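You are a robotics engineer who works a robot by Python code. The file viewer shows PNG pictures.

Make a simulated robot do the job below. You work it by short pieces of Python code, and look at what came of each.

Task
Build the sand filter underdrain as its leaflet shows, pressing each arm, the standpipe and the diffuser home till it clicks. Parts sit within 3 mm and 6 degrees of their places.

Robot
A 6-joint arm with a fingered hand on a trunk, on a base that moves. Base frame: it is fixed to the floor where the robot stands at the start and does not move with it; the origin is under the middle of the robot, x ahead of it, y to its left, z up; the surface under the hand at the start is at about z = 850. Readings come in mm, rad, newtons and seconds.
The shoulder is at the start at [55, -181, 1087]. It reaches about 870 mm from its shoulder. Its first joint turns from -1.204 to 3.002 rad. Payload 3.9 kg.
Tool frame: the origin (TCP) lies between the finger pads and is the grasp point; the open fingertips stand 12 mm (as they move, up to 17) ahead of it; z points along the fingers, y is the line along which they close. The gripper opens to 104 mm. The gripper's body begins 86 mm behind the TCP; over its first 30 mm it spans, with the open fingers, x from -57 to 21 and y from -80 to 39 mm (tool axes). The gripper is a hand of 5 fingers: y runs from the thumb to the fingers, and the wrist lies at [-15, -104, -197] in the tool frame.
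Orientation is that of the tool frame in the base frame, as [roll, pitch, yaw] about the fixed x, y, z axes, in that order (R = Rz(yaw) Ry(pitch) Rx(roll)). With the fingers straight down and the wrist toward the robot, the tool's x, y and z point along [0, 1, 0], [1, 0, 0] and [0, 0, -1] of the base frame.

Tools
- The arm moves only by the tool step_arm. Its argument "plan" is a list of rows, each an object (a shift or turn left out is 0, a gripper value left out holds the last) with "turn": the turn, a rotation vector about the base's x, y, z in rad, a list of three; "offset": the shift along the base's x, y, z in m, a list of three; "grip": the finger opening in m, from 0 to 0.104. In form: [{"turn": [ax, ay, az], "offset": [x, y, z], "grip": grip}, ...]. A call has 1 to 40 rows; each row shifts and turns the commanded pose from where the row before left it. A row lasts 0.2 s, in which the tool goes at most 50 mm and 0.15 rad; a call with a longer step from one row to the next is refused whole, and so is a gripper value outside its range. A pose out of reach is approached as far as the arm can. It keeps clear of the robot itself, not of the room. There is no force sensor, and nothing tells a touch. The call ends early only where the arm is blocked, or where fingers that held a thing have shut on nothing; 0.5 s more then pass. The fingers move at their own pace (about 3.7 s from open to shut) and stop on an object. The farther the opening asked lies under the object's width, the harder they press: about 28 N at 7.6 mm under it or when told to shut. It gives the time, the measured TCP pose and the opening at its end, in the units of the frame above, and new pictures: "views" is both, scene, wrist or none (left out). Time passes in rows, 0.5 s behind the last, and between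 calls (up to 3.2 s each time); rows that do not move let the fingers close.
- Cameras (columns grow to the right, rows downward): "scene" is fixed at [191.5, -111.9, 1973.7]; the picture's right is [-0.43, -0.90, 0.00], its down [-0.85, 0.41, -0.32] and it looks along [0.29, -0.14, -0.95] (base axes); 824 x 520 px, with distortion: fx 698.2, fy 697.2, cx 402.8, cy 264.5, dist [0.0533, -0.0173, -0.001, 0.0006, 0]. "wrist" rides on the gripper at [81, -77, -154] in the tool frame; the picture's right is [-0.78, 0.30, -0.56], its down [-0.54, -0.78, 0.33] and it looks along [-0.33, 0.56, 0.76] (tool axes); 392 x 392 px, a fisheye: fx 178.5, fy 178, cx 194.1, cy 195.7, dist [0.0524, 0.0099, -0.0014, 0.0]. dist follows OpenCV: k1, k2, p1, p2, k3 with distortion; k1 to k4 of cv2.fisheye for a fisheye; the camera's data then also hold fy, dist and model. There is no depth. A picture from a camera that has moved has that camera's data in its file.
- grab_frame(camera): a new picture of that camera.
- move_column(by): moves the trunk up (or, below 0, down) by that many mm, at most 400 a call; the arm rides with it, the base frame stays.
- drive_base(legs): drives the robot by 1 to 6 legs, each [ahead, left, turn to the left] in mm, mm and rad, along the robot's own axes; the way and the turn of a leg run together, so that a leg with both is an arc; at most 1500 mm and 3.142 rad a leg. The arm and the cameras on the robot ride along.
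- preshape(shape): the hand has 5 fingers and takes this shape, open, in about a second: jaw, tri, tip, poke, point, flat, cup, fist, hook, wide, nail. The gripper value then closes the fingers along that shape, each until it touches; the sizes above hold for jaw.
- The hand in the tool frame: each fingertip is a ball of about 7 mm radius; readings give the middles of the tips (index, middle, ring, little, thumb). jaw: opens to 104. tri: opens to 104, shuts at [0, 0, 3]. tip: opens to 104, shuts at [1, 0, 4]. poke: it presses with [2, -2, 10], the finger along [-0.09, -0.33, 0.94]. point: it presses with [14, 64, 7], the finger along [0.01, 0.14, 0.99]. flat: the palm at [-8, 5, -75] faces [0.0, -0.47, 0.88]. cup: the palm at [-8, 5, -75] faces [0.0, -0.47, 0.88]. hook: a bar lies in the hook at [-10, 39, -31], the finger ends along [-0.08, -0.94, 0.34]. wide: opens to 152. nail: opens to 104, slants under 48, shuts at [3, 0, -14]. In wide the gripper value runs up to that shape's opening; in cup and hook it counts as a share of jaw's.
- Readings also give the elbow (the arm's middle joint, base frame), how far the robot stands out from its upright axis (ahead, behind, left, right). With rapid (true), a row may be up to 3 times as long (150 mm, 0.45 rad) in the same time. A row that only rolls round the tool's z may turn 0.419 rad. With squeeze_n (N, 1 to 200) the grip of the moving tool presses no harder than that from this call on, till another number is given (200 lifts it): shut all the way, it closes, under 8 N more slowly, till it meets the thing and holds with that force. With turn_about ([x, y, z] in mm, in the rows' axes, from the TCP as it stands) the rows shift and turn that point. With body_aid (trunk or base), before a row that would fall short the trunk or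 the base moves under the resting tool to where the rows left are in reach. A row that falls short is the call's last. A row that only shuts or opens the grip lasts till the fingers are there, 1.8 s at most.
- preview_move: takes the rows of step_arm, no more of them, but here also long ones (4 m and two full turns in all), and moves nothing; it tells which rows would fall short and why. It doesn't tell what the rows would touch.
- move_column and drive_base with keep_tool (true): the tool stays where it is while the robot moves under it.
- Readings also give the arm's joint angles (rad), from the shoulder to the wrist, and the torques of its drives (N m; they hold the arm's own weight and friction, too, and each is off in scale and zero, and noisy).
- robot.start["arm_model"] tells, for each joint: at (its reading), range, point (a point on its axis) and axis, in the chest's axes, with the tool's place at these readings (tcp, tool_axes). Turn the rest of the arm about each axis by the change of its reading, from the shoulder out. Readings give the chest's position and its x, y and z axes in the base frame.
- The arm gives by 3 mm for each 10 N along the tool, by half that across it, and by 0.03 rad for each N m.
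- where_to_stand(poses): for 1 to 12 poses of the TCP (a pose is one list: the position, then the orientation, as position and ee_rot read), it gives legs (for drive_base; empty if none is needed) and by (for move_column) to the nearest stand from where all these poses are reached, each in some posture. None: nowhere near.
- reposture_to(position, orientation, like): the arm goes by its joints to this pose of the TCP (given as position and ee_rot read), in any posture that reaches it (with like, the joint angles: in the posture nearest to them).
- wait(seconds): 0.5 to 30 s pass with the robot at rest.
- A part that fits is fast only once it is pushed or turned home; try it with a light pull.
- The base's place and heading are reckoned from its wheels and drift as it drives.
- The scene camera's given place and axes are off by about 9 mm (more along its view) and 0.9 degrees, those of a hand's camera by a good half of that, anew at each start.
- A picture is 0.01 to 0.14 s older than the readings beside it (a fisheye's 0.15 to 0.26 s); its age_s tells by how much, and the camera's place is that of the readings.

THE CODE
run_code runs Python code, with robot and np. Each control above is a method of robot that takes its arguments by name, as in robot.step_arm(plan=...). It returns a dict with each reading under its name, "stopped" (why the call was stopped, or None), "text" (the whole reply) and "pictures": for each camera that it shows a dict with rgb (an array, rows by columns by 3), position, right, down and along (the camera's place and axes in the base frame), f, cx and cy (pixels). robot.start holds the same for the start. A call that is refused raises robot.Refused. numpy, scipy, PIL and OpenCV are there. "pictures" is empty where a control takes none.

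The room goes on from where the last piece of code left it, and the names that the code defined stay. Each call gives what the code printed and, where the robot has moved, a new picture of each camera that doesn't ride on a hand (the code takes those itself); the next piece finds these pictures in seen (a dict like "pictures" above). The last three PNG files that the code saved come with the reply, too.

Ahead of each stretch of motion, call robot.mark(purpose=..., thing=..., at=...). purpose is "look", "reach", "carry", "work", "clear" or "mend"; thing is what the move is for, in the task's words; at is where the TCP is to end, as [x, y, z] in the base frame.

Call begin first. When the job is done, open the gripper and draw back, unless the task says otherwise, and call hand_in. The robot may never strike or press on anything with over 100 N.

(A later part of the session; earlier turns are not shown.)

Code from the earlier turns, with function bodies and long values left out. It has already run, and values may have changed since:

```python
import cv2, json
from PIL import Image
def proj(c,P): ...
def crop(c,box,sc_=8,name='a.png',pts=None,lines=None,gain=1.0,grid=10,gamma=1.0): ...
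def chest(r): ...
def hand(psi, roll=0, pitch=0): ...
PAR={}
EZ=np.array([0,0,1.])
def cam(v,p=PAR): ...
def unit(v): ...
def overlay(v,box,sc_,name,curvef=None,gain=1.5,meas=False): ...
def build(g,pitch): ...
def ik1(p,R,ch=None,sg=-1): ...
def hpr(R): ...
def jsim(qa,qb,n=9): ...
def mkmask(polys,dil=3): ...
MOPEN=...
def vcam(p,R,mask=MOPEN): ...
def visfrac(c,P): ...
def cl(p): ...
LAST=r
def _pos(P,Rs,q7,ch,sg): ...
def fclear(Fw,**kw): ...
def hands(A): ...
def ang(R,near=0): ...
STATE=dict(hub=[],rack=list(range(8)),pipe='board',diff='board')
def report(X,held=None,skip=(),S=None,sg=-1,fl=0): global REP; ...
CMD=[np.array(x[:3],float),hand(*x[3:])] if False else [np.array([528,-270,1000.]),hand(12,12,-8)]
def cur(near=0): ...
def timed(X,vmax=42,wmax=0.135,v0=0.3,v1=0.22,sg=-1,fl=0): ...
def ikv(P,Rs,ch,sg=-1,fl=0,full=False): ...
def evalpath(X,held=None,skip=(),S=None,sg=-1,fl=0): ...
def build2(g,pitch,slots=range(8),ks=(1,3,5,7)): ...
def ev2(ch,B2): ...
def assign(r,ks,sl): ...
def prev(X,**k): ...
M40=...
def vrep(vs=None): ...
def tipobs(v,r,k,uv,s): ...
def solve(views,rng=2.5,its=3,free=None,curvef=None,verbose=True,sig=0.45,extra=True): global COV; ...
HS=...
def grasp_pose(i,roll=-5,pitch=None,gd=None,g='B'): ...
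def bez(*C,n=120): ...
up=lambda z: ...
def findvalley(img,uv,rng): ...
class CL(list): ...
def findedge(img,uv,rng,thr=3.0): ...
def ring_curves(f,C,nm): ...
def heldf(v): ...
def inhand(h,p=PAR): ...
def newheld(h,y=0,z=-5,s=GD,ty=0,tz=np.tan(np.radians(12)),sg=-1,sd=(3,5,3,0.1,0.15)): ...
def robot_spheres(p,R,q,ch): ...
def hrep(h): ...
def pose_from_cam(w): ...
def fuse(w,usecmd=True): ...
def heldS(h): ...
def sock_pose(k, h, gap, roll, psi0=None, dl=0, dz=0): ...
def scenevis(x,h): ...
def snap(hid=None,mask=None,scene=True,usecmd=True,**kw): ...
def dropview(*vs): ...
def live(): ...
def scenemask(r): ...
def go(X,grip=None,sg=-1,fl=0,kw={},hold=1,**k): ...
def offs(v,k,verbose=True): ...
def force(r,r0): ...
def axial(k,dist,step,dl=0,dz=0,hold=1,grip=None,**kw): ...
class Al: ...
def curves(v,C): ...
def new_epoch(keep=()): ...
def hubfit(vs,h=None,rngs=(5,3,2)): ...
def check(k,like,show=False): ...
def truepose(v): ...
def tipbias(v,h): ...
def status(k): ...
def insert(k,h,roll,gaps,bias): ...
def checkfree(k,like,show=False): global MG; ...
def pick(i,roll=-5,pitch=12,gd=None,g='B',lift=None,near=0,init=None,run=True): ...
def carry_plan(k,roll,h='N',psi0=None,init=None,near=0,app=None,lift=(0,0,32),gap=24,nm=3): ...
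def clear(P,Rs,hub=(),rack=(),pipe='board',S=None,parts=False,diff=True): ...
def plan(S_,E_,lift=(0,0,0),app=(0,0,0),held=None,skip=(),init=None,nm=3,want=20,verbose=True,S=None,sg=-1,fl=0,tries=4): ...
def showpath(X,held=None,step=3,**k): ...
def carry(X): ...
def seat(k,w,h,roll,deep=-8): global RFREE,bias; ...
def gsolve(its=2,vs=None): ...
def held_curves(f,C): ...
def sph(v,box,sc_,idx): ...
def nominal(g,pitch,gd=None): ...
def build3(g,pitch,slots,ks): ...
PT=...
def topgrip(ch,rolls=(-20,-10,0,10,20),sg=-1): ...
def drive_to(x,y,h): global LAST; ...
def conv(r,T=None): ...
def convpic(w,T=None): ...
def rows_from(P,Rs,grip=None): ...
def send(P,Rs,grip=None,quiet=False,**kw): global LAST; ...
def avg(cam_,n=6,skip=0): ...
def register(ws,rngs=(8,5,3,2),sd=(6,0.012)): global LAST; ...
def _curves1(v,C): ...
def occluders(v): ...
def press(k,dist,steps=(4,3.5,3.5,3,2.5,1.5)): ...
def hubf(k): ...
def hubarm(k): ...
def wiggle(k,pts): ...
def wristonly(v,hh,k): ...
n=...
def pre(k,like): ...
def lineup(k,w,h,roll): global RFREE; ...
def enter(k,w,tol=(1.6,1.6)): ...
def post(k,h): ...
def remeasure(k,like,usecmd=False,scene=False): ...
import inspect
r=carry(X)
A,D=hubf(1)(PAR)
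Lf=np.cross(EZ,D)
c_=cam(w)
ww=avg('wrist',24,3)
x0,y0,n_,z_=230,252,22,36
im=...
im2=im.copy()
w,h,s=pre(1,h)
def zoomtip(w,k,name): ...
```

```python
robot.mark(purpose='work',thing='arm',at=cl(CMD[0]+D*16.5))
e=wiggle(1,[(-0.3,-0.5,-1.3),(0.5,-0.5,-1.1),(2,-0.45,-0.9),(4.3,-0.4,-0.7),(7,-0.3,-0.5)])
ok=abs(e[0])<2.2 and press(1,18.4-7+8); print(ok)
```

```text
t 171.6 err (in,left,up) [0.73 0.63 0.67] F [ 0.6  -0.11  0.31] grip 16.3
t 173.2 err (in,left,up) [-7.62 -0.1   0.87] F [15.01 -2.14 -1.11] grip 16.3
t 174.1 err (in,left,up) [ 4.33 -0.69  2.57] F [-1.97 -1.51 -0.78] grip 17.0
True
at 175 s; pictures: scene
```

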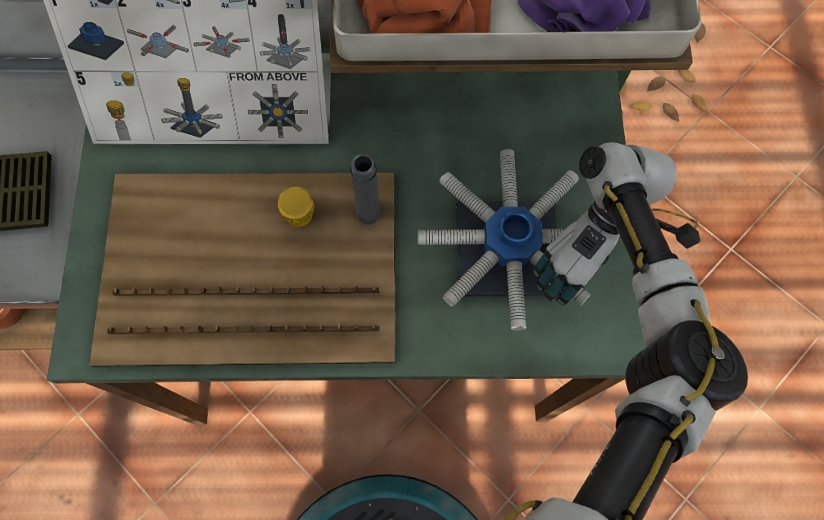

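```python
w_,h_,s_=checkfree(1,h,show=False); o=w_['o']; print('height 95 mm from the tip %.1f'%(o[2]-95*np.radians(o[4])))
Image.fromarray(np.hstack([overlay(w_,(130,170,290,330),4,None),overlay(s_,(480,200,608,328),5,None)])).save('p1.png')
print(PT); print(HS); print(LAST['text'])
```

```text
H40_ y 1.286±0.165 z 2.364±0.315 s 68.878±0.163 ty 0.047±0.005 tz 0.008±0.008 tip [-84.78  -2.73   1.69] ± [0.16 0.55 0.85]
ring shift 5
H40_ y 1.204±0.149 z 2.253±0.309 s 73.852±0.168 ty 0.049±0.005 tz 0.010±0.008 tip [-89.74  -3.2    1.37] ± [0.16 0.48 0.86]
hub [ 482.81 -456.34  -24.59] moved (u,v,deg) [-0.85 -2.87  0.14]
gap, tip left, tip up, yaw, pitch [ 1.38 -1.46 -0.93 -0.64 -0.4 ] ± [0.21 0.49 0.93 0.28 0.5 ]
height 95 mm from the tip -0.3
{'pipe': [(np.float64(640.1355093970354), np.float64(-265.61736868023246), 1020), (np.float64(640.1355093970354), np.float64(-265.61736868023246), 1075)], 'pipeH': [(np.float64(482.8130052047913), np.float64(-456.53955240363933), 1090), (np.float64(482.8130052047913), np.float64(-456.53955240363933), 1135)], 'diff': [(np.float64(689.5440660780038), np.float64(-156.83024717925414), 903), (np.float64(689.5440660780038), np.float64(-156.83024717925414), 950)], 'diffH': [(np.float64(482.8130052047913), np.float64(-456.53955240363933), 1145), (np.float64(482.8130052047913), np.float64(-456.53955240363933), 1190)]}
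[[  84.96  -83.72 -163.12   22.  ]
 [  34.96  -94.12 -180.2    22.  ]
 [ -15.04 -104.52 -197.28   44.  ]
 [ -15.04  -77.43 -161.34   36.  ]
 [ -15.04  -53.36 -129.39   34.  ]
 [   0.    -25.   -105.     24.  ]
 [ -34.    -25.   -105.     24.  ]
 [   2.      8.    -92.     20.  ]
 [ -38.      8.    -92.     20.  ]
 [   8.     28.    -70.     14.  ]
 [ -15.     30.    -70.     14.  ]
 [ -48.     22.    -80.     13.  ]
 [   7.     38.    -31.     10.  ]
 [ -11.     46.    -31.     10.  ]
 [ -27.     43.    -38.      9.5 ]
 [ -45.     35.    -50.      9.  ]
 [   6.     30.    -10.      8.  ]
 [ -11.     32.    -10.      8.  ]
 [ -26.     31.    -15.      8.  ]
 [ -43.     28.    -27.      8.  ]
 [   6.     20.      4.      8.  ]
 [ -11.     20.      4.      8.  ]
 [ -27.     20.      0.      8.  ]
 [ -42.     22.    -13.      8.  ]
 [   0.    -20.      3.      8.  ]
 [   0.    -29.    -13.      9.  ]
 [   0.    -36.    -42.     13.  ]
 [   0.    -30.    -70.     20.  ]]
time_s: 175.2
position: [373.5, -497.7, 912.2]
ee_rot: [3.072, -0.021, -2.733]
grip_width: 32.9
shape: jaw
fingertips: [[5.9, 22.4, 3.5], [-10.8, 23.2, 3.8], [-27.8, 23.8, 0.0], [-43.4, 25.1, -11.8], [0.2, -24.2, 2.6]]
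joint angles: [0.005, 1.152, 0.0, 1.018, 1.759, -1.81, -2.201]
joint torques: [4.27, 17.68, -0.26, 1.98, -0.11, -0.44, 0.01]
elbow: [175.6, -447.6, 1214.0]
joints allow a turn about the tool's z of: [0.698, -0.349]
trunk travel left (down, up): [-450.0, 8.0]
robot x, y, heading: [4.0, 9.4, 0.27]
stands out: [327.0, 296.0, 293.0, 756.0]
chest position: [-21.1, -8.2, 1345.8]
chest axes: [[0.9625, 0.2713, -0.0002], [-0.2713, 0.9625, 0.0046], [0.0015, -0.0044, 1.0]]
at 175 s; pictures: p1.png
```

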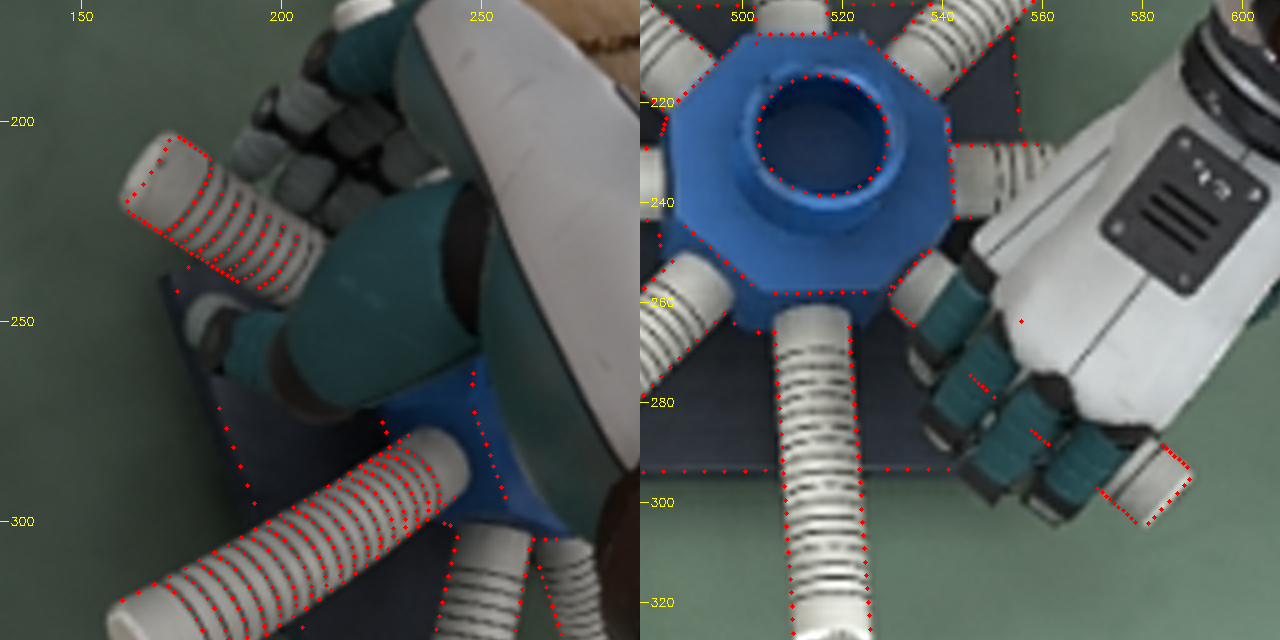

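```python
STATE['hub'].append(1)
ch=chest(LAST); PS=np.arange(-180,180,5.)
def scan(ch,sg=-1,fl=0,rolls=(-20,-10,0,10,20),pitches=(-90,-60,-45,-30,-15,0,15,30,45,60,90),names=('pipe','pipeH')):
    for pt in pitches:
        s_='pitch %4d'%pt
        for r_ in rolls:
            A=np.array([[p_,r_,pt] for p_ in PS],float); Rs=hands(A); s_+=' | r%d'%r_
            for nm in names:
                ql=np.min([ikv(np.array([p]*len(A),float)-(EZ*70 if abs(pt)>50 and nm[0]=='p' else 0),Rs,ch,sg,fl)[1] for p in PT[nm]],0)
                s_+=' %5.2f@%4d'%(ql.max(),PS[ql.argmax()])
        print(s_)
scan(ch); print(); scan(ch,names=('diff','diffH'))
print(hand(0,0,90).round(2)); print(robot.start['arm_model'])
```

```text
pitch  -90 | r-20  0.40@  50  0.57@ -10 | r-10  0.40@  40  0.58@ -15 | r0  0.41@  35  0.57@ -15 | r10  0.40@  30  0.56@ -10 | r20  0.37@  35  0.54@ -10
pitch  -60 | r-20  0.42@  20  0.49@ -20 | r-10  0.40@  25  0.46@ -15 | r0  0.42@  30  0.42@ -10 | r10  0.49@  70  0.38@  -5 | r20  0.57@  55  0.33@   0
pitch  -45 | r-20  0.48@  15  0.24@ -25 | r-10  0.58@  30  0.21@ -20 | r0  0.65@  30  0.12@ -20 | r10  0.61@  45  0.09@ -15 | r20  0.54@  65  0.14@  -5
pitch  -30 | r-20  0.59@  10  0.11@ -40 | r-10  0.65@  10  0.04@ -40 | r0  0.57@  30  0.06@ -35 | r10  0.49@  55  0.05@ -30 | r20  0.35@  85  0.04@ -20
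pitch  -15 | r-20  0.64@  -5  0.05@ -55 | r-10  0.59@   5  0.02@ 110 | r0  0.50@  25  0.02@ 120 | r10  0.34@  50  0.02@ 135 | r20  0.20@  25  0.05@ -45
pitch    0 | r-20  0.65@ -25  0.06@  85 | r-10  0.55@ -10  0.06@  90 | r0  0.48@  10  0.05@  95 | r10  0.31@  20  0.04@ 105 | r20  0.18@   5  0.04@ 120
pitch   15 | r-20  0.64@ -40  0.04@  65 | r-10  0.57@ -35  0.08@  70 | r0  0.49@ -25  0.08@  70 | r10  0.40@  -5  0.07@  65 | r20  0.25@ -15  0.09@  55
pitch   30 | r-20  0.60@ -55  0.08@  50 | r-10  0.62@ -55  0.08@  50 | r0  0.54@ -50  0.08@  50 | r10  0.47@ -50  0.08@  45 | r20  0.43@ -40  0.09@  35
pitch   45 | r-20  0.54@ -65  0.08@-105 | r-10  0.61@ -65  0.06@  35 | r0  0.62@ -70  0.08@  35 | r10  0.57@ -70  0.10@  30 | r20  0.50@ -70  0.08@  25
pitch   60 | r-20  0.34@ -80  0.35@-115 | r-10  0.47@ -75  0.26@-115 | r0  0.47@ -75  0.17@-125 | r10  0.51@ -75  0.07@  10 | r20  0.56@ -80  0.05@  10
pitch   90 | r-20  0.28@ -70  0.30@ -95 | r-10  0.35@ -65  0.31@ -95 | r0  0.40@ -70  0.32@-100 | r10  0.25@ -70  0.32@-105 | r20  0.33@ -20  0.35@-110

pitch  -90 | r-20  0.08@  85  0.48@ -15 | r-10  0.20@  85  0.47@ -10 | r0  0.18@  50  0.45@ -10 | r10  0.22@  50  0.41@  -5 | r20  0.20@  45  0.36@   0
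pitch  -60 | r-20  0.41@  90  0.27@ -15 | r-10  0.46@  95  0.20@ -15 | r0  0.52@  95  0.14@ -10 | r10  0.58@ 100  0.07@  -5 | r20  0.62@ 100  0.08@   0
pitch  -45 | r-20  0.47@  85  0.13@ -25 | r-10  0.53@  80  0.05@ -25 | r0  0.61@  85  0.02@ -20 | r10  0.66@  85 -0.02@ -15 | r20  0.64@  90  0.06@  -5
pitch  -30 | r-20  0.54@  70  0.01@ -40 | r-10  0.60@  65 -0.02@ 120 | r0  0.61@  60 -0.01@ 130 | r10  0.53@  65 -0.09@ -30 | r20  0.45@  80 -0.09@ 160
pitch  -15 | r-20  0.55@  50  0.00@ 100 | r-10  0.60@  40 -0.02@ 105 | r0  0.49@  40 -0.02@ 115 | r10  0.34@  45 -0.04@ 130 | r20  0.18@  65 -0.10@ 155
pitch    0 | r-20  0.55@  35  0.02@  85 | r-10  0.57@  15 -0.01@  85 | r0  0.43@  10 -0.01@  90 | r10  0.24@   5 -0.02@  95 | r20  0.02@ -10 -0.02@ 105
pitch   15 | r-20  0.52@  20  0.01@  65 | r-10  0.58@   0  0.01@  65 | r0  0.48@ -15  0.03@  65 | r10  0.35@ -25  0.03@  60 | r20  0.23@ -50  0.02@  45
pitch   30 | r-20  0.45@  10  0.04@  50 | r-10  0.52@   0  0.06@  50 | r0  0.57@ -30  0.04@  45 | r10  0.51@ -40  0.06@  40 | r20  0.45@ -55  0.04@  30
pitch   45 | r-20  0.37@   0  0.03@  35 | r-10  0.44@  -5  0.05@  35 | r0  0.49@ -15  0.03@  35 | r10  0.56@ -30  0.04@  30 | r20  0.58@ -50  0.05@  20
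pitch   60 | r-20  0.22@ -10  0.05@-115 | r-10  0.29@ -10  0.02@  25 | r0  0.37@ -15  0.03@  25 | r10  0.44@ -20  0.05@  20 | r20  0.49@ -30  0.03@  15
pitch   90 | r-20 -0.01@ -60  0.19@-140 | r-10  0.06@ -60  0.10@-145 | r0  0.14@ -55 -0.01@-145 | r10  0.20@ -55  0.01@  10 | r20  0.22@ -25  0.12@-120
[[ 0.  1.  0.]
 [ 0.  0.  1.]
 [ 1.  0. -0.]]
{'at': [1.0383, 1.86087, 0.0, 1.56416, 1.85668, -1.79228, -0.00925], 'range': [[-1.15192, 2.96706], [-0.40143, 2.56563], [0.0, 0.0], [0.03491, 2.51327], [-2.86234, 2.86234], [-2.00713, 2.00713], [-3.00197, 3.00197]], 'point': [[39.2, -106.8, 1.5], [39.2, -176.5, 1.8], [14.6, -271.5, 16.6], [-27.5, -493.2, 76.9], [14.0, -522.1, 164.9], [117.7, -584.5, 342.7], [157.9, -584.8, 305.2]], 'axis': [[-0.0008, -1.0, 0.0043], [-0.5072, -0.0034, -0.8618], [0.0, 0.0, 0.0], [-0.8256, 0.2888, 0.4848], [0.5056, -0.003, 0.8628], [-0.0076, -1.0, 0.001], [0.7306, -0.0062, -0.6828]], 'slides': [False, False, False, False, False, False, False], 'tcp': [254.7, -571.0, 166.3], 'tool_axes': [[0.0013, 1.0, -0.0077], [0.985, 0.0, 0.1725], [0.1725, -0.0078, -0.985]]}
at 175 s; pictures: none, as the robot has not moved
```

```python
s9=avg('scene',8)
Image.fromarray(np.hstack([crop(s9,(235,0,325,75),8,None,grid=0),crop(s9,(85,68,235,143),8,None,grid=0)])).save('l1.png')
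Image.fromarray(crop(s9,(265,145,395,235),10,None,gain=1.5)).save('l2.png')
```

```text
at 175 s; pictures: l1.png, l2.png
```

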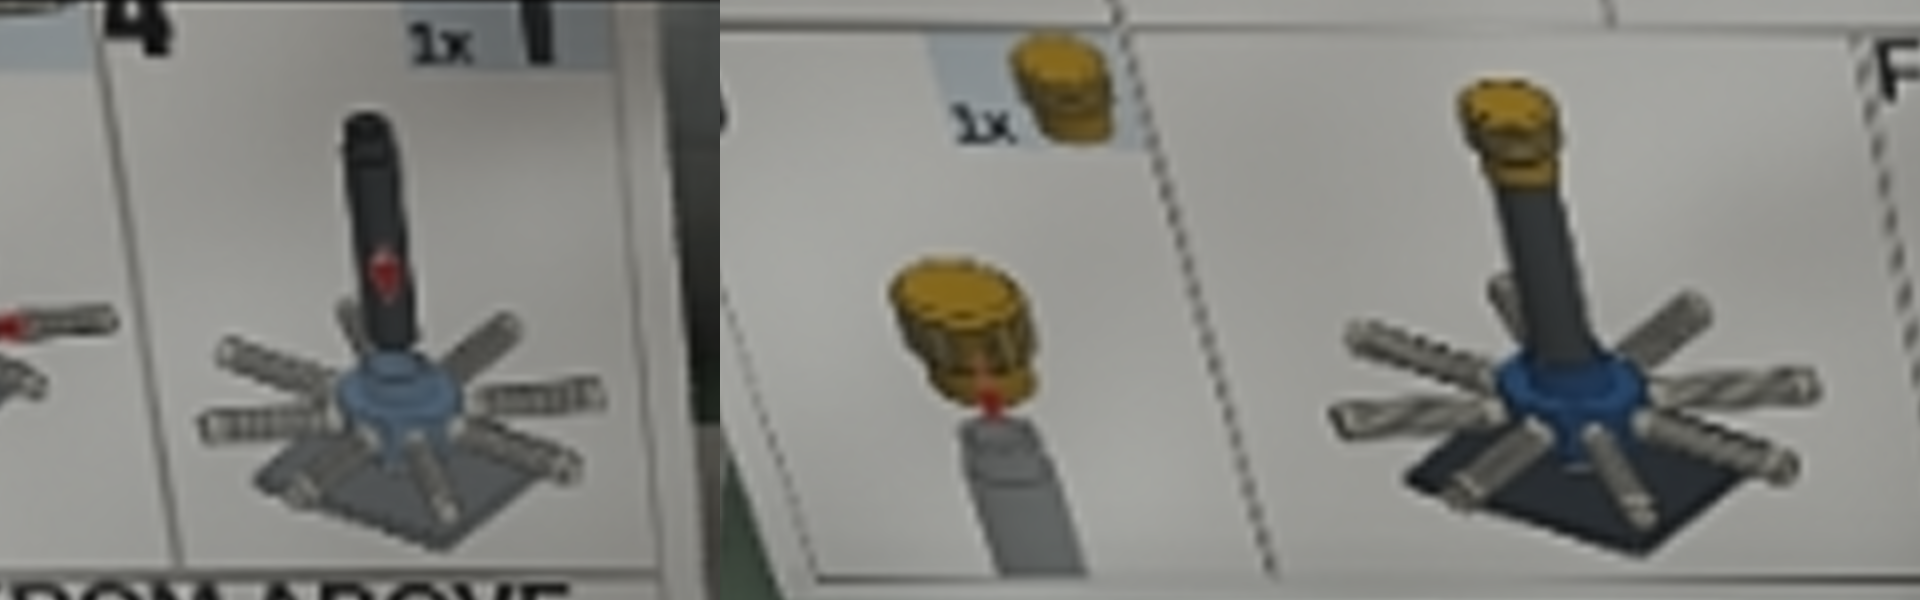

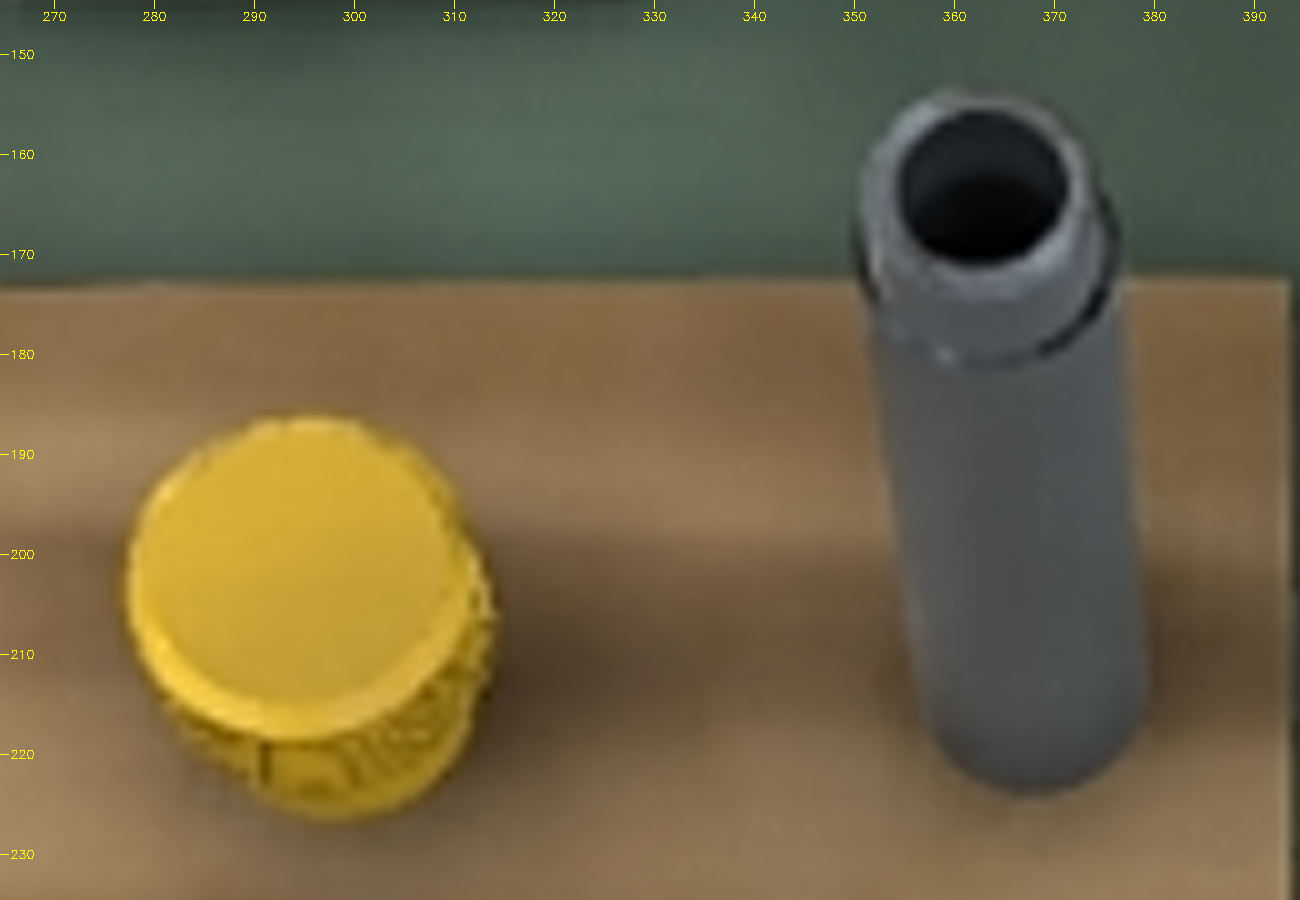

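```python
def HSo(op):
    S=HS.copy(); wgt=np.clip((S[:,2]+75)/75,0,1); sgn=np.where(np.arange(len(S))>=24,-1,1); S[:,1]+=sgn*wgt*(op-25)/2; return S
def pipe_grasp(psi,roll=2.5,pitch=-76,hgt=105,z0=2.5):
    R=hand(psi,roll,pitch); return np.r_[np.array([PAR['px'],PAR['py'],PAR['bz']+hgt])-R@[0,0,z0],psi,roll,pitch]
for psi in range(-10,130,15):
    G=pipe_grasp(psi); G2=G.copy(); G2[:3]-=unit(hand(*G[3:])[:,2]*[1,1,0])*60; q,ql,o=evalpath(np.array([G,G2]),S=HSo(66)); print('pick',psi,ql.round(2),q[0].round(2),{k:int(v.min()) for k,v in o.items() if v.min()<50})
for psi in range(-60,70,15):
    G=np.array([[PAR['hx'],PAR['hy'],z,psi,2.5,-76] for z in (1025,1075)]); STATE['pipe']='held'; q,ql,o=evalpath(G,S=HSo(66)); STATE['pipe']='board'; print('place',psi,ql.round(2),q[0].round(2),{k:int(v.min()) for k,v in o.items() if v.min()<50})
```

```text
pick -10 [ 0.06 -0.02] [ 0.65  0.04 -0.    0.57 -1.41 -1.27  0.42] {'table': 44, 'pipe': 12, 'diff': 38, 'rail': 25}
pick 5 [0.29 0.2 ] [ 0.41  0.06 -0.    0.96 -1.37 -1.04  0.21] {'table': 44, 'pipe': 12, 'diff': 36, 'rail': 26}
pick 20 [0.36 0.16] [ 0.24  0.11 -0.    1.21 -1.27 -0.79  0.07] {'table': 44, 'pipe': 12, 'diff': 36, 'rail': 27}
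pick 35 [0.32 0.15] [ 0.11  0.2  -0.    1.36 -1.1  -0.54 -0.07] {'table': 44, 'pipe': 12, 'diff': 43, 'rail': 25}
pick 50 [0.05 0.1 ] [ 0.    0.32 -0.    1.45 -0.84 -0.3  -0.25] {'table': 44, 'pipe': 12, 'diff': 49, 'rail': 30}
pick 65 [0.08 0.01] [-0.06  0.42 -0.    1.61  0.08 -0.2  -1.1 ] {'table': 44, 'pipe': 12, 'h7': 19}
pick 80 [0.15 0.1 ] [-0.11  0.69 -0.    1.69  1.25 -0.24 -2.04] {'table': 44, 'pipe': 12, 'h6': 43, 'h7': -13}
pick 95 [ 0.18 -0.13] [-0.01  0.86 -0.    1.46  2.15 -0.56 -2.82] {'hub': 22, 'table': 44, 'pipe': 12, 'h6': 19, 'h0': 14, 'h7': -11}
pick 110 [ 0.   -0.12] [ 0.19  0.84 -0.    1.16  2.19 -1.03 -3.  ] {'hub': -19, 'table': 44, 'pipe': 12, 'h6': -17, 'h4': 42, 'h2': 44, 'h0': -16, 'h7': -1, 'h5': 11, 'h1': 13}
pick 125 [-0.07 -0.11] [ 0.61  0.75 -0.    0.59  1.95 -1.56  3.08] {'hub': -27, 'table': 44, 'pipe': 12, 'h6': 14, 'h4': 8, 'h2': 11, 'h0': 38, 'h3': 4, 'h7': 42, 'h5': -18, 'h1': 26}
place -60 [0.11 0.07] [ 0.63  0.39 -0.    0.69 -0.95 -1.87  0.4 ] {}
place -45 [0.24 0.18] [ 0.4   0.39 -0.    1.06 -0.97 -1.77  0.23] {}
place -30 [0.38 0.31] [ 0.21  0.41 -0.    1.35 -0.95 -1.62  0.13] {}
place -15 [0.55 0.46] [ 0.01  0.46 -0.    1.58 -0.89 -1.46  0.08] {}
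place 0 [0.51 0.45] [-0.21  0.58 -0.    1.75 -0.79 -1.28  0.1 ] {}
place 15 [0.38 0.22] [-0.46  0.79 -0.    1.86 -0.73 -1.11  0.29] {}
place 30 [-0.12 -0.31] [-1.12  1.57 -0.    1.89 -0.68 -1.25  1.12] {}
place 45 [-0.26 -0.46] [-1.18  1.57 -0.    1.78 -0.99 -1.1   1.29] {}
place 60 [-0.33 -0.52] [-1.18  1.57 -0.    1.62 -1.37 -0.98  1.56] {}
at 175 s; pictures: none, as the robot has not moved
```

```python
G=pipe_grasp(24); G[:3]+=[0.4,-0.3,-0.5]; Rg=hand(*G[3:]); hz=unit(Rg[:,2]*[1,1,0]); S_=cur(110)
lift=tuple(unit(-CMD[1][:,2]+EZ*0.6)*45)
X=plan(S_,G,lift=lift,app=tuple(-hz*72),S=HSo(64),nm=3,want=20); print(prev(X)); showpath(X,step=1,S=HSo(64))
Y=timed(X); q,ql,o=evalpath(Y); print(q[::2].round(2)); print({k:v[:8].round() for k,v in o.items() if v.min()<25})
```

```text
path: qual 0.10 (at 0.13) jump 0.10 len 494 zmax 980 {'hub': 14, 'table': 39, 'pipe': 11, 'diff': 39, 'h6': 40, 'h2': 30, 'h0': 12, 'h7': 27, 'h1': 19, 'rail': 25}
True
33 rows
[ 372. -498.  929.  113.   -4.    1.] 0.13 {'h0': 23, 'h1': 21}
[ 378. -487.  952.  113.   -6.    0.] 0.1 {'h1': 26}
[ 394. -456.  962.  113.  -11.   -2.] 0.13 {'h1': 21}
[ 413. -420.  968.  113.  -15.   -4.] 0.12 {'hub': 16, 'h0': 28, 'h1': 28}
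[ 433. -384.  972.  112.  -19.   -8.] 0.16 {'hub': 14}
[ 454. -350.  976.  110.  -21.  -12.] 0.18 {'h7': 29}
[ 475. -319.  978.  107.  -21.  -17.] 0.17 {}
[ 491. -296.  979.  104.  -21.  -21.] 0.15 {}
[ 505. -278.  980.  100.  -20.  -25.] 0.14 {}
[ 518. -263.  980.   97.  -19.  -29.] 0.12 {}
[ 530. -251.  979.   93.  -18.  -33.] 0.12 {}
[ 541. -240.  979.   89.  -17.  -37.] 0.13 {}
[ 548. -234.  978.   86.  -16.  -39.] 0.15 {}
[ 552. -231.  977.   84.  -15.  -41.] 0.18 {}
[ 555. -228.  977.   82.  -15.  -42.] 0.21 {}
[ 559. -225.  977.   81.  -14.  -43.] 0.25 {}
[ 563. -223.  976.   79.  -14.  -45.] 0.3 {}
[ 567. -220.  975.   76.  -13.  -46.] 0.35 {}
[ 571. -216.  975.   73.  -12.  -48.] 0.36 {}
[ 576. -213.  974.   70.  -11.  -51.] 0.39 {}
[ 581. -210.  973.   66.  -10.  -53.] 0.4 {}
[ 586. -207.  972.   62.   -9.  -56.] 0.39 {}
[ 590. -205.  971.   58.   -7.  -58.] 0.38 {}
[ 594. -203.  970.   54.   -6.  -61.] 0.27 {}
[ 597. -202.  969.   50.   -5.  -63.] 0.2 {}
[ 600. -202.  968.   46.   -4.  -65.] 0.16 {}
[ 602. -201.  968.   42.   -3.  -67.] 0.13 {}
[ 606. -202.  967.   38.   -1.  -69.] 0.12 {}
[ 610. -204.  966.   32.    0.  -72.] 0.12 {}
[ 616. -212.  965.   27.    2.  -75.] 0.16 {}
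[ 627. -234.  965.   24.    2.  -76.] 0.25 {'pipe': 20, 'rail': 26}
[ 635. -252.  965.   24.    2.  -76.] 0.32 {'pipe': 12, 'rail': 25}
[ 640. -264.  965.   24.    2.  -76.] 0.37 {'pipe': 11, 'rail': 26}
[[-0.05  1.21 -0.    1.04  1.84 -1.8  -2.2 ]
 [ 0.03  1.21 -0.    1.09  1.95 -1.87 -2.11]
 [ 0.13  1.13 -0.    1.12  2.05 -1.84 -2.  ]
 [ 0.03  1.14 -0.    1.31  2.2  -1.52 -1.95]
 [-0.11  1.19 -0.    1.51  2.29 -1.13 -1.95]
 [-0.22  1.22 -0.    1.69  2.27 -0.74 -1.93]
 [-0.29  1.17 -0.    1.86  1.95 -0.44 -1.69]
 [-0.3   1.07 -0.    1.93  1.56 -0.38 -1.42]
 [-0.29  0.92 -0.    1.96  1.17 -0.4  -1.18]
 [-0.24  0.73 -0.    1.97  0.78 -0.46 -1.01]
 [-0.18  0.5  -0.    1.95  0.39 -0.53 -0.9 ]
 [-0.12  0.29 -0.    1.88  0.   -0.55 -0.81]
 [-0.06  0.15 -0.    1.76 -0.39 -0.53 -0.64]
 [-0.    0.07 -0.    1.63 -0.78 -0.54 -0.38]
 [ 0.09  0.02 -0.    1.46 -1.16 -0.64 -0.11]
 [ 0.18  0.06 -0.    1.29 -1.29 -0.75  0.02]
 [ 0.2   0.13 -0.    1.25 -1.23 -0.73  0.04]]
{'pipe': array([270., 260., 232., 201., 169., 137., 109.,  91.]), 'h1': array([  5.,  18.,  26.,  43.,  66.,  95., 120., 124.])}
at 175 s; pictures: scene
```

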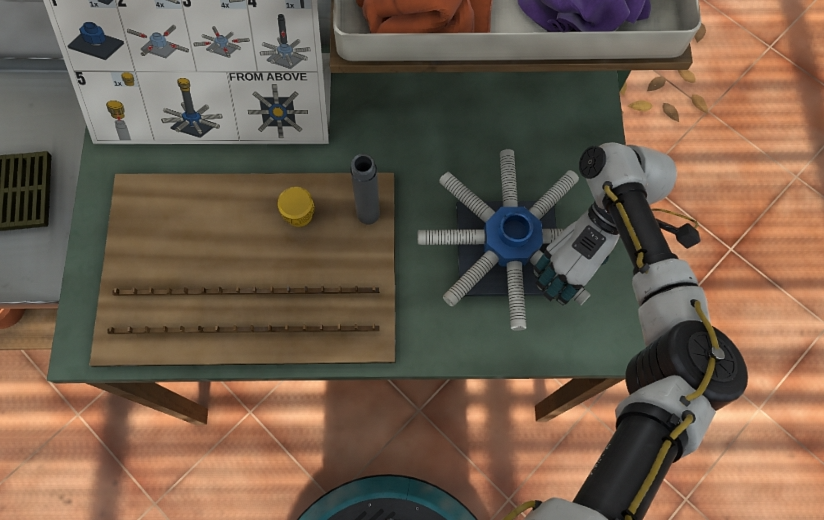

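```python
src=inspect.getsource(plan).replace('def plan(','def planj(').replace('tries=4)','tries=4,wj=60)').replace("r=[np.diff(Cw,1,0)","r=[np.diff(q,axis=0).ravel()*wj,np.diff(Cw,1,0)")
exec(src)
X=planj(S_,G,lift=lift,app=tuple(-hz*72),S=HSo(64),nm=4,want=24,wj=120); print(prev(X)); showpath(X,step=1,S=HSo(64))
Y=timed(X); q,ql,o=evalpath(Y); print(q[::2].round(2)); print({k:v[:8].round() for k,v in o.items() if v.min()<25})
```

```text
path: qual 0.09 (at 0.11) jump 0.02 len 518 zmax 980 {'hub': 16, 'table': 34, 'pipe': 11, 'diff': 18, 'h6': 19, 'h2': 30, 'h0': 12, 'h7': 40, 'h1': 19, 'rail': 25}
True
24 rows
[ 372. -498.  930.  113.   -4.    1.] 0.13 {'h0': 23, 'h1': 22}
[ 384. -493.  953.  113.   -3.    1.] 0.09 {}
[ 416. -477.  967.  113.   -0.    1.] 0.12 {'hub': 29}
[ 451. -456.  976.  113.    3.    1.] 0.14 {'hub': 17}
[ 484. -430.  980.  112.    7.   -0.] 0.13 {'hub': 20}
[ 511. -399.  977.  110.   10.   -2.] 0.16 {'hub': 26}
[ 531. -363.  968.  106.   14.   -5.] 0.23 {'h6': 26}
[ 548. -327.  956.  101.   18.   -8.] 0.29 {'h6': 20}
[ 562. -294.  943.   94.   21.  -12.] 0.36 {'pipe': 18, 'h6': 29}
[ 574. -271.  934.   86.   22.  -17.] 0.42 {'pipe': 17, 'h6': 24}
[ 584. -255.  927.   78.   23.  -21.] 0.49 {'pipe': 21}
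[ 593. -244.  924.   69.   23.  -26.] 0.56 {'pipe': 24}
[ 601. -237.  923.   61.   22.  -31.] 0.63 {'pipe': 26, 'diff': 29}
[ 607. -232.  926.   53.   21.  -36.] 0.58 {'pipe': 26, 'diff': 21}
[ 612. -228.  931.   46.   20.  -41.] 0.48 {'pipe': 25, 'diff': 19}
[ 615. -225.  937.   39.   17.  -47.] 0.38 {'pipe': 27, 'diff': 19}
[ 617. -221.  944.   34.   15.  -53.] 0.29 {'diff': 19}
[ 617. -216.  950.   30.   12.  -59.] 0.21 {'diff': 22}
[ 616. -212.  955.   28.    9.  -65.] 0.16 {'diff': 26}
[ 615. -209.  959.   26.    6.  -70.] 0.14 {}
[ 617. -212.  963.   25.    4.  -74.] 0.15 {}
[ 626. -233.  964.   24.    3.  -76.] 0.25 {'pipe': 21, 'rail': 26}
[ 634. -252.  965.   24.    3.  -76.] 0.32 {'pipe': 12, 'rail': 25}
[ 640. -264.  965.   24.    2.  -76.] 0.37 {'pipe': 11, 'rail': 26}
[[-0.05  1.21 -0.    1.05  1.84 -1.8  -2.2 ]
 [ 0.07  1.22 -0.    1.16  1.78 -1.82 -2.04]
 [ 0.31  1.04 -0.    1.24  1.49 -1.88 -1.85]
 [ 0.34  0.88 -0.    1.43  1.26 -1.78 -1.63]
 [ 0.31  0.66 -0.    1.59  0.91 -1.65 -1.41]
 [ 0.29  0.47 -0.    1.63  0.56 -1.52 -1.23]
 [ 0.28  0.32 -0.    1.62  0.24 -1.37 -1.06]
 [ 0.27  0.18 -0.    1.59 -0.11 -1.22 -0.87]
 [ 0.24  0.06 -0.    1.53 -0.5  -1.04 -0.66]
 [ 0.2  -0.   -0.    1.44 -0.9  -0.86 -0.38]
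 [ 0.17  0.   -0.    1.33 -1.26 -0.77 -0.06]
 [ 0.2   0.11 -0.    1.27 -1.26 -0.74  0.03]]
{'hub': array([28., 33., 19., 12., 18., 27., 52., 80.]), 'pipe': array([270., 257., 221., 180., 138.,  97.,  60.,  33.]), 'h6': array([99., 94., 73., 54., 45., 39., 30., 16.]), 'h1': array([  5.,  23.,  35.,  46.,  71., 101., 130., 161.])}
at 175 s; pictures: scene
```

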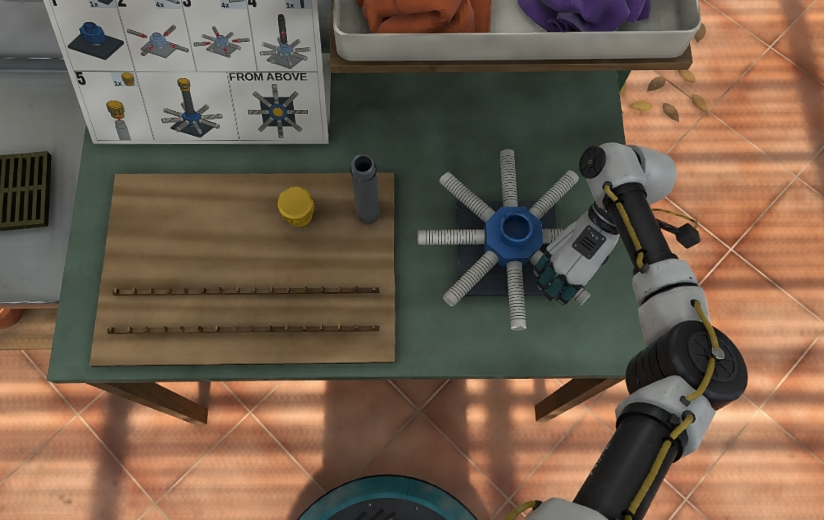

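```python
src=inspect.getsource(plan).replace('def plan(','def planj(').replace('tries=4)','tries=1,wj=60,wc=4)').replace("r=[np.diff(Cw,1,0)","r=[np.diff(q,axis=0).ravel()*wj,np.diff(C[:,2])*0.3,np.diff(Cw,1,0)").replace("-v,0)*2)","-v,0)*wc)").replace("(0.08 if k[-4:] in('pipe','helf') else 0.15)","0.25")
exec(src)
X=planj(S_,G,lift=lift,app=tuple(-hz*72),S=HSo(64),nm=4,want=34,wj=70); print(prev(X)); showpath(X,step=1,S=HSo(64))
Y=timed(X); q,ql,o=evalpath(Y); print(q[::2].round(2)); print({k:v[:8].round() for k,v in o.items() if v.min()<25})
```

```text
path: qual 0.09 (at 0.12) jump 0.03 len 497 zmax 979 {'hub': 26, 'table': 39, 'pipe': 11, 'diff': 37, 'h2': 30, 'h0': 12, 'h7': 40, 'h1': 19, 'rail': 25}
True
26 rows
[ 372. -498.  930.  113.   -4.    1.] 0.13 {'h0': 23, 'h1': 21}
[ 377. -487.  953.  113.   -5.    2.] 0.09 {'h1': 27}
[ 390. -455.  966.  112.   -7.    4.] 0.12 {'h1': 27}
[ 407. -418.  973.  110.   -9.    6.] 0.12 {'hub': 29}
[ 426. -381.  978.  107.   -9.    6.] 0.14 {'hub': 27}
[ 448. -347.  979.  104.   -7.    5.] 0.21 {}
[ 473. -314.  979.  100.   -4.    3.] 0.24 {}
[ 500. -285.  977.   95.   -1.   -1.] 0.28 {}
[ 524. -265.  974.   89.    2.   -5.] 0.32 {}
[ 546. -251.  972.   83.    5.  -10.] 0.37 {}
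[ 565. -241.  971.   77.    6.  -15.] 0.41 {}
[ 581. -234.  969.   71.    7.  -20.] 0.47 {}
[ 594. -230.  968.   65.    8.  -25.] 0.52 {}
[ 603. -227.  967.   60.    8.  -30.] 0.58 {'pipe': 27}
[ 610. -224.  967.   54.    8.  -36.] 0.63 {'pipe': 24}
[ 615. -222.  966.   49.    8.  -41.] 0.58 {'pipe': 23}
[ 617. -220.  966.   44.    8.  -46.] 0.45 {'pipe': 24}
[ 618. -218.  966.   40.    7.  -51.] 0.34 {'pipe': 26}
[ 618. -215.  966.   36.    6.  -56.] 0.25 {}
[ 618. -211.  966.   33.    6.  -61.] 0.19 {}
[ 617. -209.  965.   30.    5.  -65.] 0.15 {}
[ 616. -208.  965.   27.    4.  -70.] 0.14 {}
[ 617. -211.  965.   25.    3.  -74.] 0.16 {}
[ 627. -234.  965.   24.    3.  -76.] 0.25 {'pipe': 21, 'rail': 26}
[ 634. -252.  965.   24.    3.  -76.] 0.32 {'pipe': 12, 'rail': 25}
[ 640. -264.  965.   24.    2.  -76.] 0.37 {'pipe': 11, 'rail': 26}
[[-0.05  1.21 -0.    1.05  1.84 -1.8  -2.2 ]
 [ 0.    1.23 -0.    1.17  1.92 -1.85 -1.98]
 [ 0.14  1.12 -0.    1.3   1.87 -1.87 -1.68]
 [ 0.18  1.02 -0.    1.5   1.74 -1.69 -1.41]
 [ 0.2   0.89 -0.    1.67  1.43 -1.52 -1.17]
 [ 0.21  0.73 -0.    1.76  1.07 -1.41 -1.01]
 [ 0.2   0.55 -0.    1.8   0.67 -1.33 -0.91]
 [ 0.19  0.37 -0.    1.79  0.28 -1.23 -0.85]
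 [ 0.18  0.2  -0.    1.73 -0.12 -1.08 -0.77]
 [ 0.17  0.07 -0.    1.62 -0.51 -0.91 -0.61]
 [ 0.16  0.01 -0.    1.49 -0.9  -0.79 -0.35]
 [ 0.17  0.01 -0.    1.34 -1.26 -0.76 -0.05]
 [ 0.2   0.11 -0.    1.27 -1.26 -0.74  0.03]]
{'pipe': array([270., 258., 225., 188., 153., 119.,  88.,  63.]), 'h1': array([  5.,  19.,  32.,  52.,  75., 105., 137., 168.])}
at 175 s; pictures: scene
```

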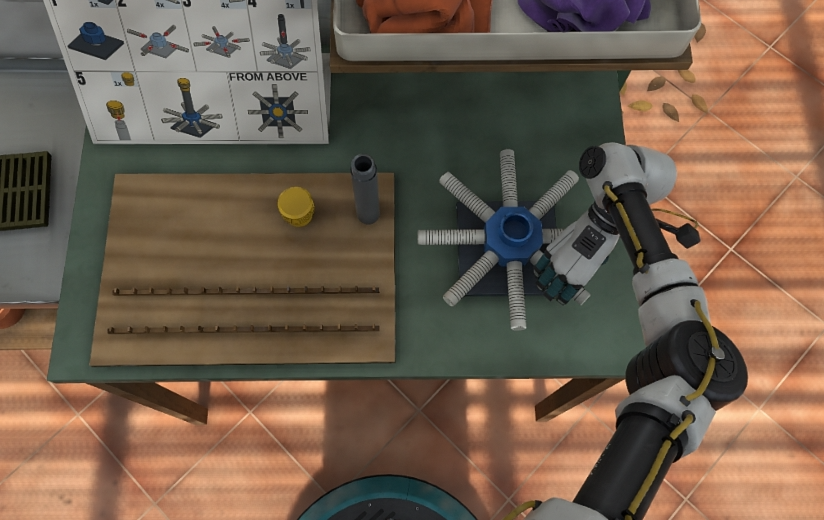

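```python
t_=np.linspace(0,1,len(X)); i0=np.argmin(abs(X[:,3]-100)); i1=np.argmin(abs(X[:,3]-24.6)); ic=np.argmin(abs(X[:,3]-54))
u_=np.interp(np.arange(len(X)),[i0,ic,i1],[0,0.5,1]); X2=X.copy(); X2[:,:3]+=np.outer(np.sin(np.pi*u_)**2,[-22,5,3])
report(X2,S=HSo(64)); assert prev(X2); showpath(X2,step=2,S=HSo(64))
assert REP['q']>0.07 and REP['cl']['pipe']>=10
Y=timed(X2,v1=0.15); n=len(Y); gr=np.interp(np.arange(n),[0,3,9],[32.9,32.9,64])
robot.mark(purpose='reach',thing='standpipe',at=cl(G[:3]))
r=send(Y[:,:3],hands(Y[:,3:]),grip=[31,31,31]+[64]*(n-3)); print(r['joint angles'],r['fingertips'])
```

```text
path: qual -0.28 (at 0.00) jump 0.15 len 490 zmax 979 {'hub': 26, 'table': 39, 'pipe': 11, 'diff': 37, 'h2': 30, 'h0': 12, 'h7': 40, 'h1': 19, 'rail': 25}
28 rows
[ 372. -498.  930.  113.   -4.    1.] -0.28 {'h0': 23, 'h1': 21}
[ 390. -456.  965.  112.   -7.    4.] -0.12 {'h1': 27}
[ 400. -432.  971.  111.   -9.    5.] 0.06 {}
[ 434. -369.  979.  106.   -9.    6.] 0.16 {}
[ 482. -303.  978.   98.   -3.    2.] 0.25 {}
[ 525. -259.  974.   87.    3.   -7.] 0.32 {}
[ 556. -236.  972.   75.    7.  -17.] 0.41 {}
[ 576. -225.  970.   64.    8.  -26.] 0.52 {}
[ 589. -219.  970.   54.    8.  -36.] 0.63 {}
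[ 598. -216.  969.   44.    8.  -46.] 0.39 {}
[ 604. -211.  968.   36.    6.  -56.] 0.2 {}
[ 610. -207.  966.   30.    5.  -66.] 0.12 {}
[ 617. -212.  965.   25.    3.  -74.] 0.16 {}
[ 635. -252.  965.   24.    3.  -76.] 0.32 {'pipe': 12, 'rail': 25}
Traceback (most recent call last):
  File "code157", line 4, in <module>
    assert REP['q']>0.07 and REP['cl']['pipe']>=10
           ^^^^^^^^^^^^^^^^^^^^^^^^^^^^^^^^^^^^^^^
AssertionError
at 175 s; pictures: scene
```

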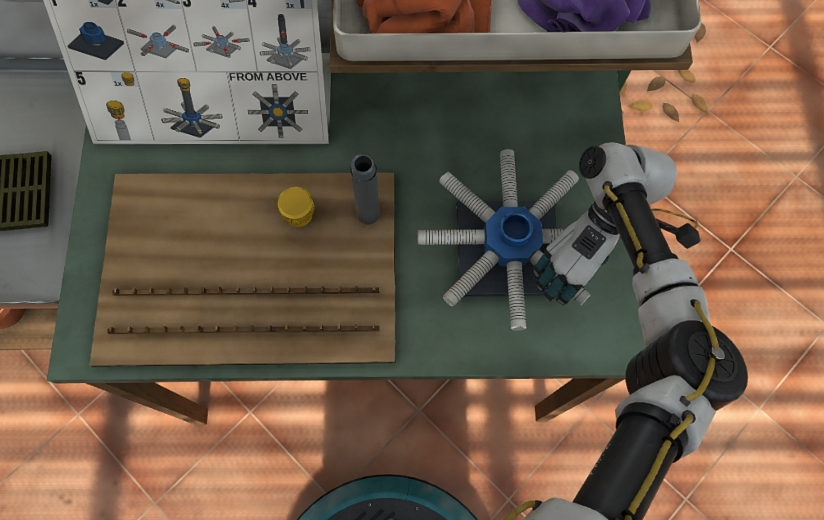

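```python
wp,sp=snap(None,MOPEN|M40,scene=True)
Image.fromarray(overlay(wp,(0,0,392,392),3,None,gain=1.3)).save('g1.png')
```

```text
at 175 s; pictures: g1.png
```

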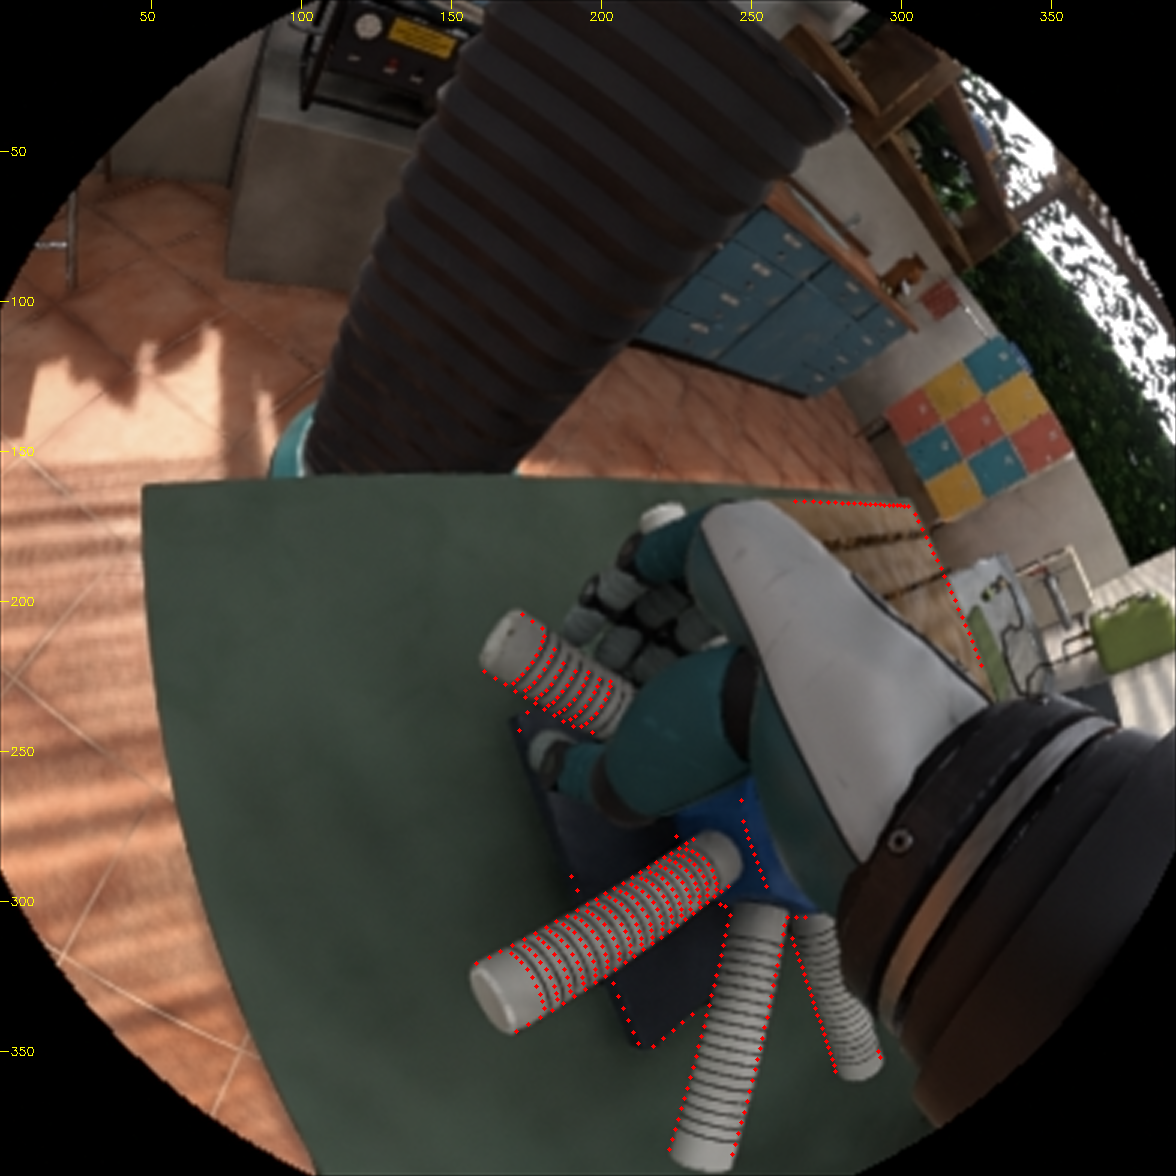

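```python
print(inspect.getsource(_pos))
import linecache
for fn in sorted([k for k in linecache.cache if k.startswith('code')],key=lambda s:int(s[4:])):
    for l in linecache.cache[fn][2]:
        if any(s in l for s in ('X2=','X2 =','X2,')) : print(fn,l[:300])
import types
used={}
for k,f in list(globals().items()):
    if isinstance(f,types.FunctionType) and f.__globals__ is globals():
        def names(c):
            import dis
            s={i.argval for i in dis.get_instructions(c) if i.opname=='LOAD_GLOBAL'}
            for x in c.co_consts:
                if isinstance(x,types.CodeType): s|=names(x)
            return s
        for nm in names(f.__code__):
            if nm in globals() and not callable(globals()[nm]) and not isinstance(globals()[nm],types.ModuleType): used.setdefault(nm,[]).append(k)
print({k:v[:2] for k,v in used.items()})
```

```text
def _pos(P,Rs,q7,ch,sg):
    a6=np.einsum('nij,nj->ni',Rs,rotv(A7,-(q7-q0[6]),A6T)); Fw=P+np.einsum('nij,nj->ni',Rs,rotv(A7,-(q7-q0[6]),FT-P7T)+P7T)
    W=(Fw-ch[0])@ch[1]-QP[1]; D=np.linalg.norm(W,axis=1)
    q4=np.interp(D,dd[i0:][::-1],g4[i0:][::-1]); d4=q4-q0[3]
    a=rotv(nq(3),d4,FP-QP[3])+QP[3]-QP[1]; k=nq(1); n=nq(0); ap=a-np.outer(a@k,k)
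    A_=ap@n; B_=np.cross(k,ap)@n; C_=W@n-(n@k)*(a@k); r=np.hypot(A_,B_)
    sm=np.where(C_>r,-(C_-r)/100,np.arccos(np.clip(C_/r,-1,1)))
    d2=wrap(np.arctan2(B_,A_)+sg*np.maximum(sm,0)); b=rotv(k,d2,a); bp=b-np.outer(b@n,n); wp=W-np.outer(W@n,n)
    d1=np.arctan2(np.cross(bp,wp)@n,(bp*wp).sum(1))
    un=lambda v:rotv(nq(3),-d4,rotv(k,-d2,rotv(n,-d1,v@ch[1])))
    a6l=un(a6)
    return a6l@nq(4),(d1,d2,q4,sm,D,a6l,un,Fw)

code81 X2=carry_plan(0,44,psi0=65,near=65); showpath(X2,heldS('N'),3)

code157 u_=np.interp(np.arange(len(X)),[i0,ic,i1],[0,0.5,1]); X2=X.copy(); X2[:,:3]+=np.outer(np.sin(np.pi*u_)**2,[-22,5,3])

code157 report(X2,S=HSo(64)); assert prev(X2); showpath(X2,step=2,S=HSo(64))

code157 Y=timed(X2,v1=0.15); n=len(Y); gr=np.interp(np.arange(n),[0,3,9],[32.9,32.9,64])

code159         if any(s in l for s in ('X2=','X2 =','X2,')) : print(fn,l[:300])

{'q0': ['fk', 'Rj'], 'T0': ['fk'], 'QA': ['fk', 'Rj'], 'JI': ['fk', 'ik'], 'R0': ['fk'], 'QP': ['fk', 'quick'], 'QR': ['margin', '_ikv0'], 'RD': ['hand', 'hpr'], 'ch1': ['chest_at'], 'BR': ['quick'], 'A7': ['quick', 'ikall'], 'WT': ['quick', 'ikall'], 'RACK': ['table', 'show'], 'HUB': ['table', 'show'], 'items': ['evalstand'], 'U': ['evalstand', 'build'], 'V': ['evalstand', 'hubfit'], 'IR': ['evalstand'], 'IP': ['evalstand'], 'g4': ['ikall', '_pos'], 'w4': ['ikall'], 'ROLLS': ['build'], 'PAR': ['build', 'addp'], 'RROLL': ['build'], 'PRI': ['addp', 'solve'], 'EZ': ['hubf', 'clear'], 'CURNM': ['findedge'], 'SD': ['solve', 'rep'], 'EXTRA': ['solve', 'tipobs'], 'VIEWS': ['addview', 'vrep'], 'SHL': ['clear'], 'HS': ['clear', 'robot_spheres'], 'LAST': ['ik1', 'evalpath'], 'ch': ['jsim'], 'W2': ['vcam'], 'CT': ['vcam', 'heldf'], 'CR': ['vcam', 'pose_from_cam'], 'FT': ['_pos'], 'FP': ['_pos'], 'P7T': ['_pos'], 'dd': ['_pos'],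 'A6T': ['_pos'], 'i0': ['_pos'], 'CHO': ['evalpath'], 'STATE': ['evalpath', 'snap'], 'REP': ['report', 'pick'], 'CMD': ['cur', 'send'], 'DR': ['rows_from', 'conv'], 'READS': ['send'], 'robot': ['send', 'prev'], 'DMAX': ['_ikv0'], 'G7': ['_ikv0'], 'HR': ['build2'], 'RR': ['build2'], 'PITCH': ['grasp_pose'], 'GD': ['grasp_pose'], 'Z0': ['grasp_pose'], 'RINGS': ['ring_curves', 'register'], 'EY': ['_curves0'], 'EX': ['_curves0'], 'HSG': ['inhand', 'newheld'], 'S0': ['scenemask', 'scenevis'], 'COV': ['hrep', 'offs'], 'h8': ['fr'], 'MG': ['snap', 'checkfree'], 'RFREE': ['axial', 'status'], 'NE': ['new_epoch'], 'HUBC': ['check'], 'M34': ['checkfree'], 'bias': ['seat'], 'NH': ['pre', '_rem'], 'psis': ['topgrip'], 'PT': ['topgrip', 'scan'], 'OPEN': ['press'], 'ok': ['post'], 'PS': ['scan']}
at 175 s; pictures: none, as the robot has not moved
```

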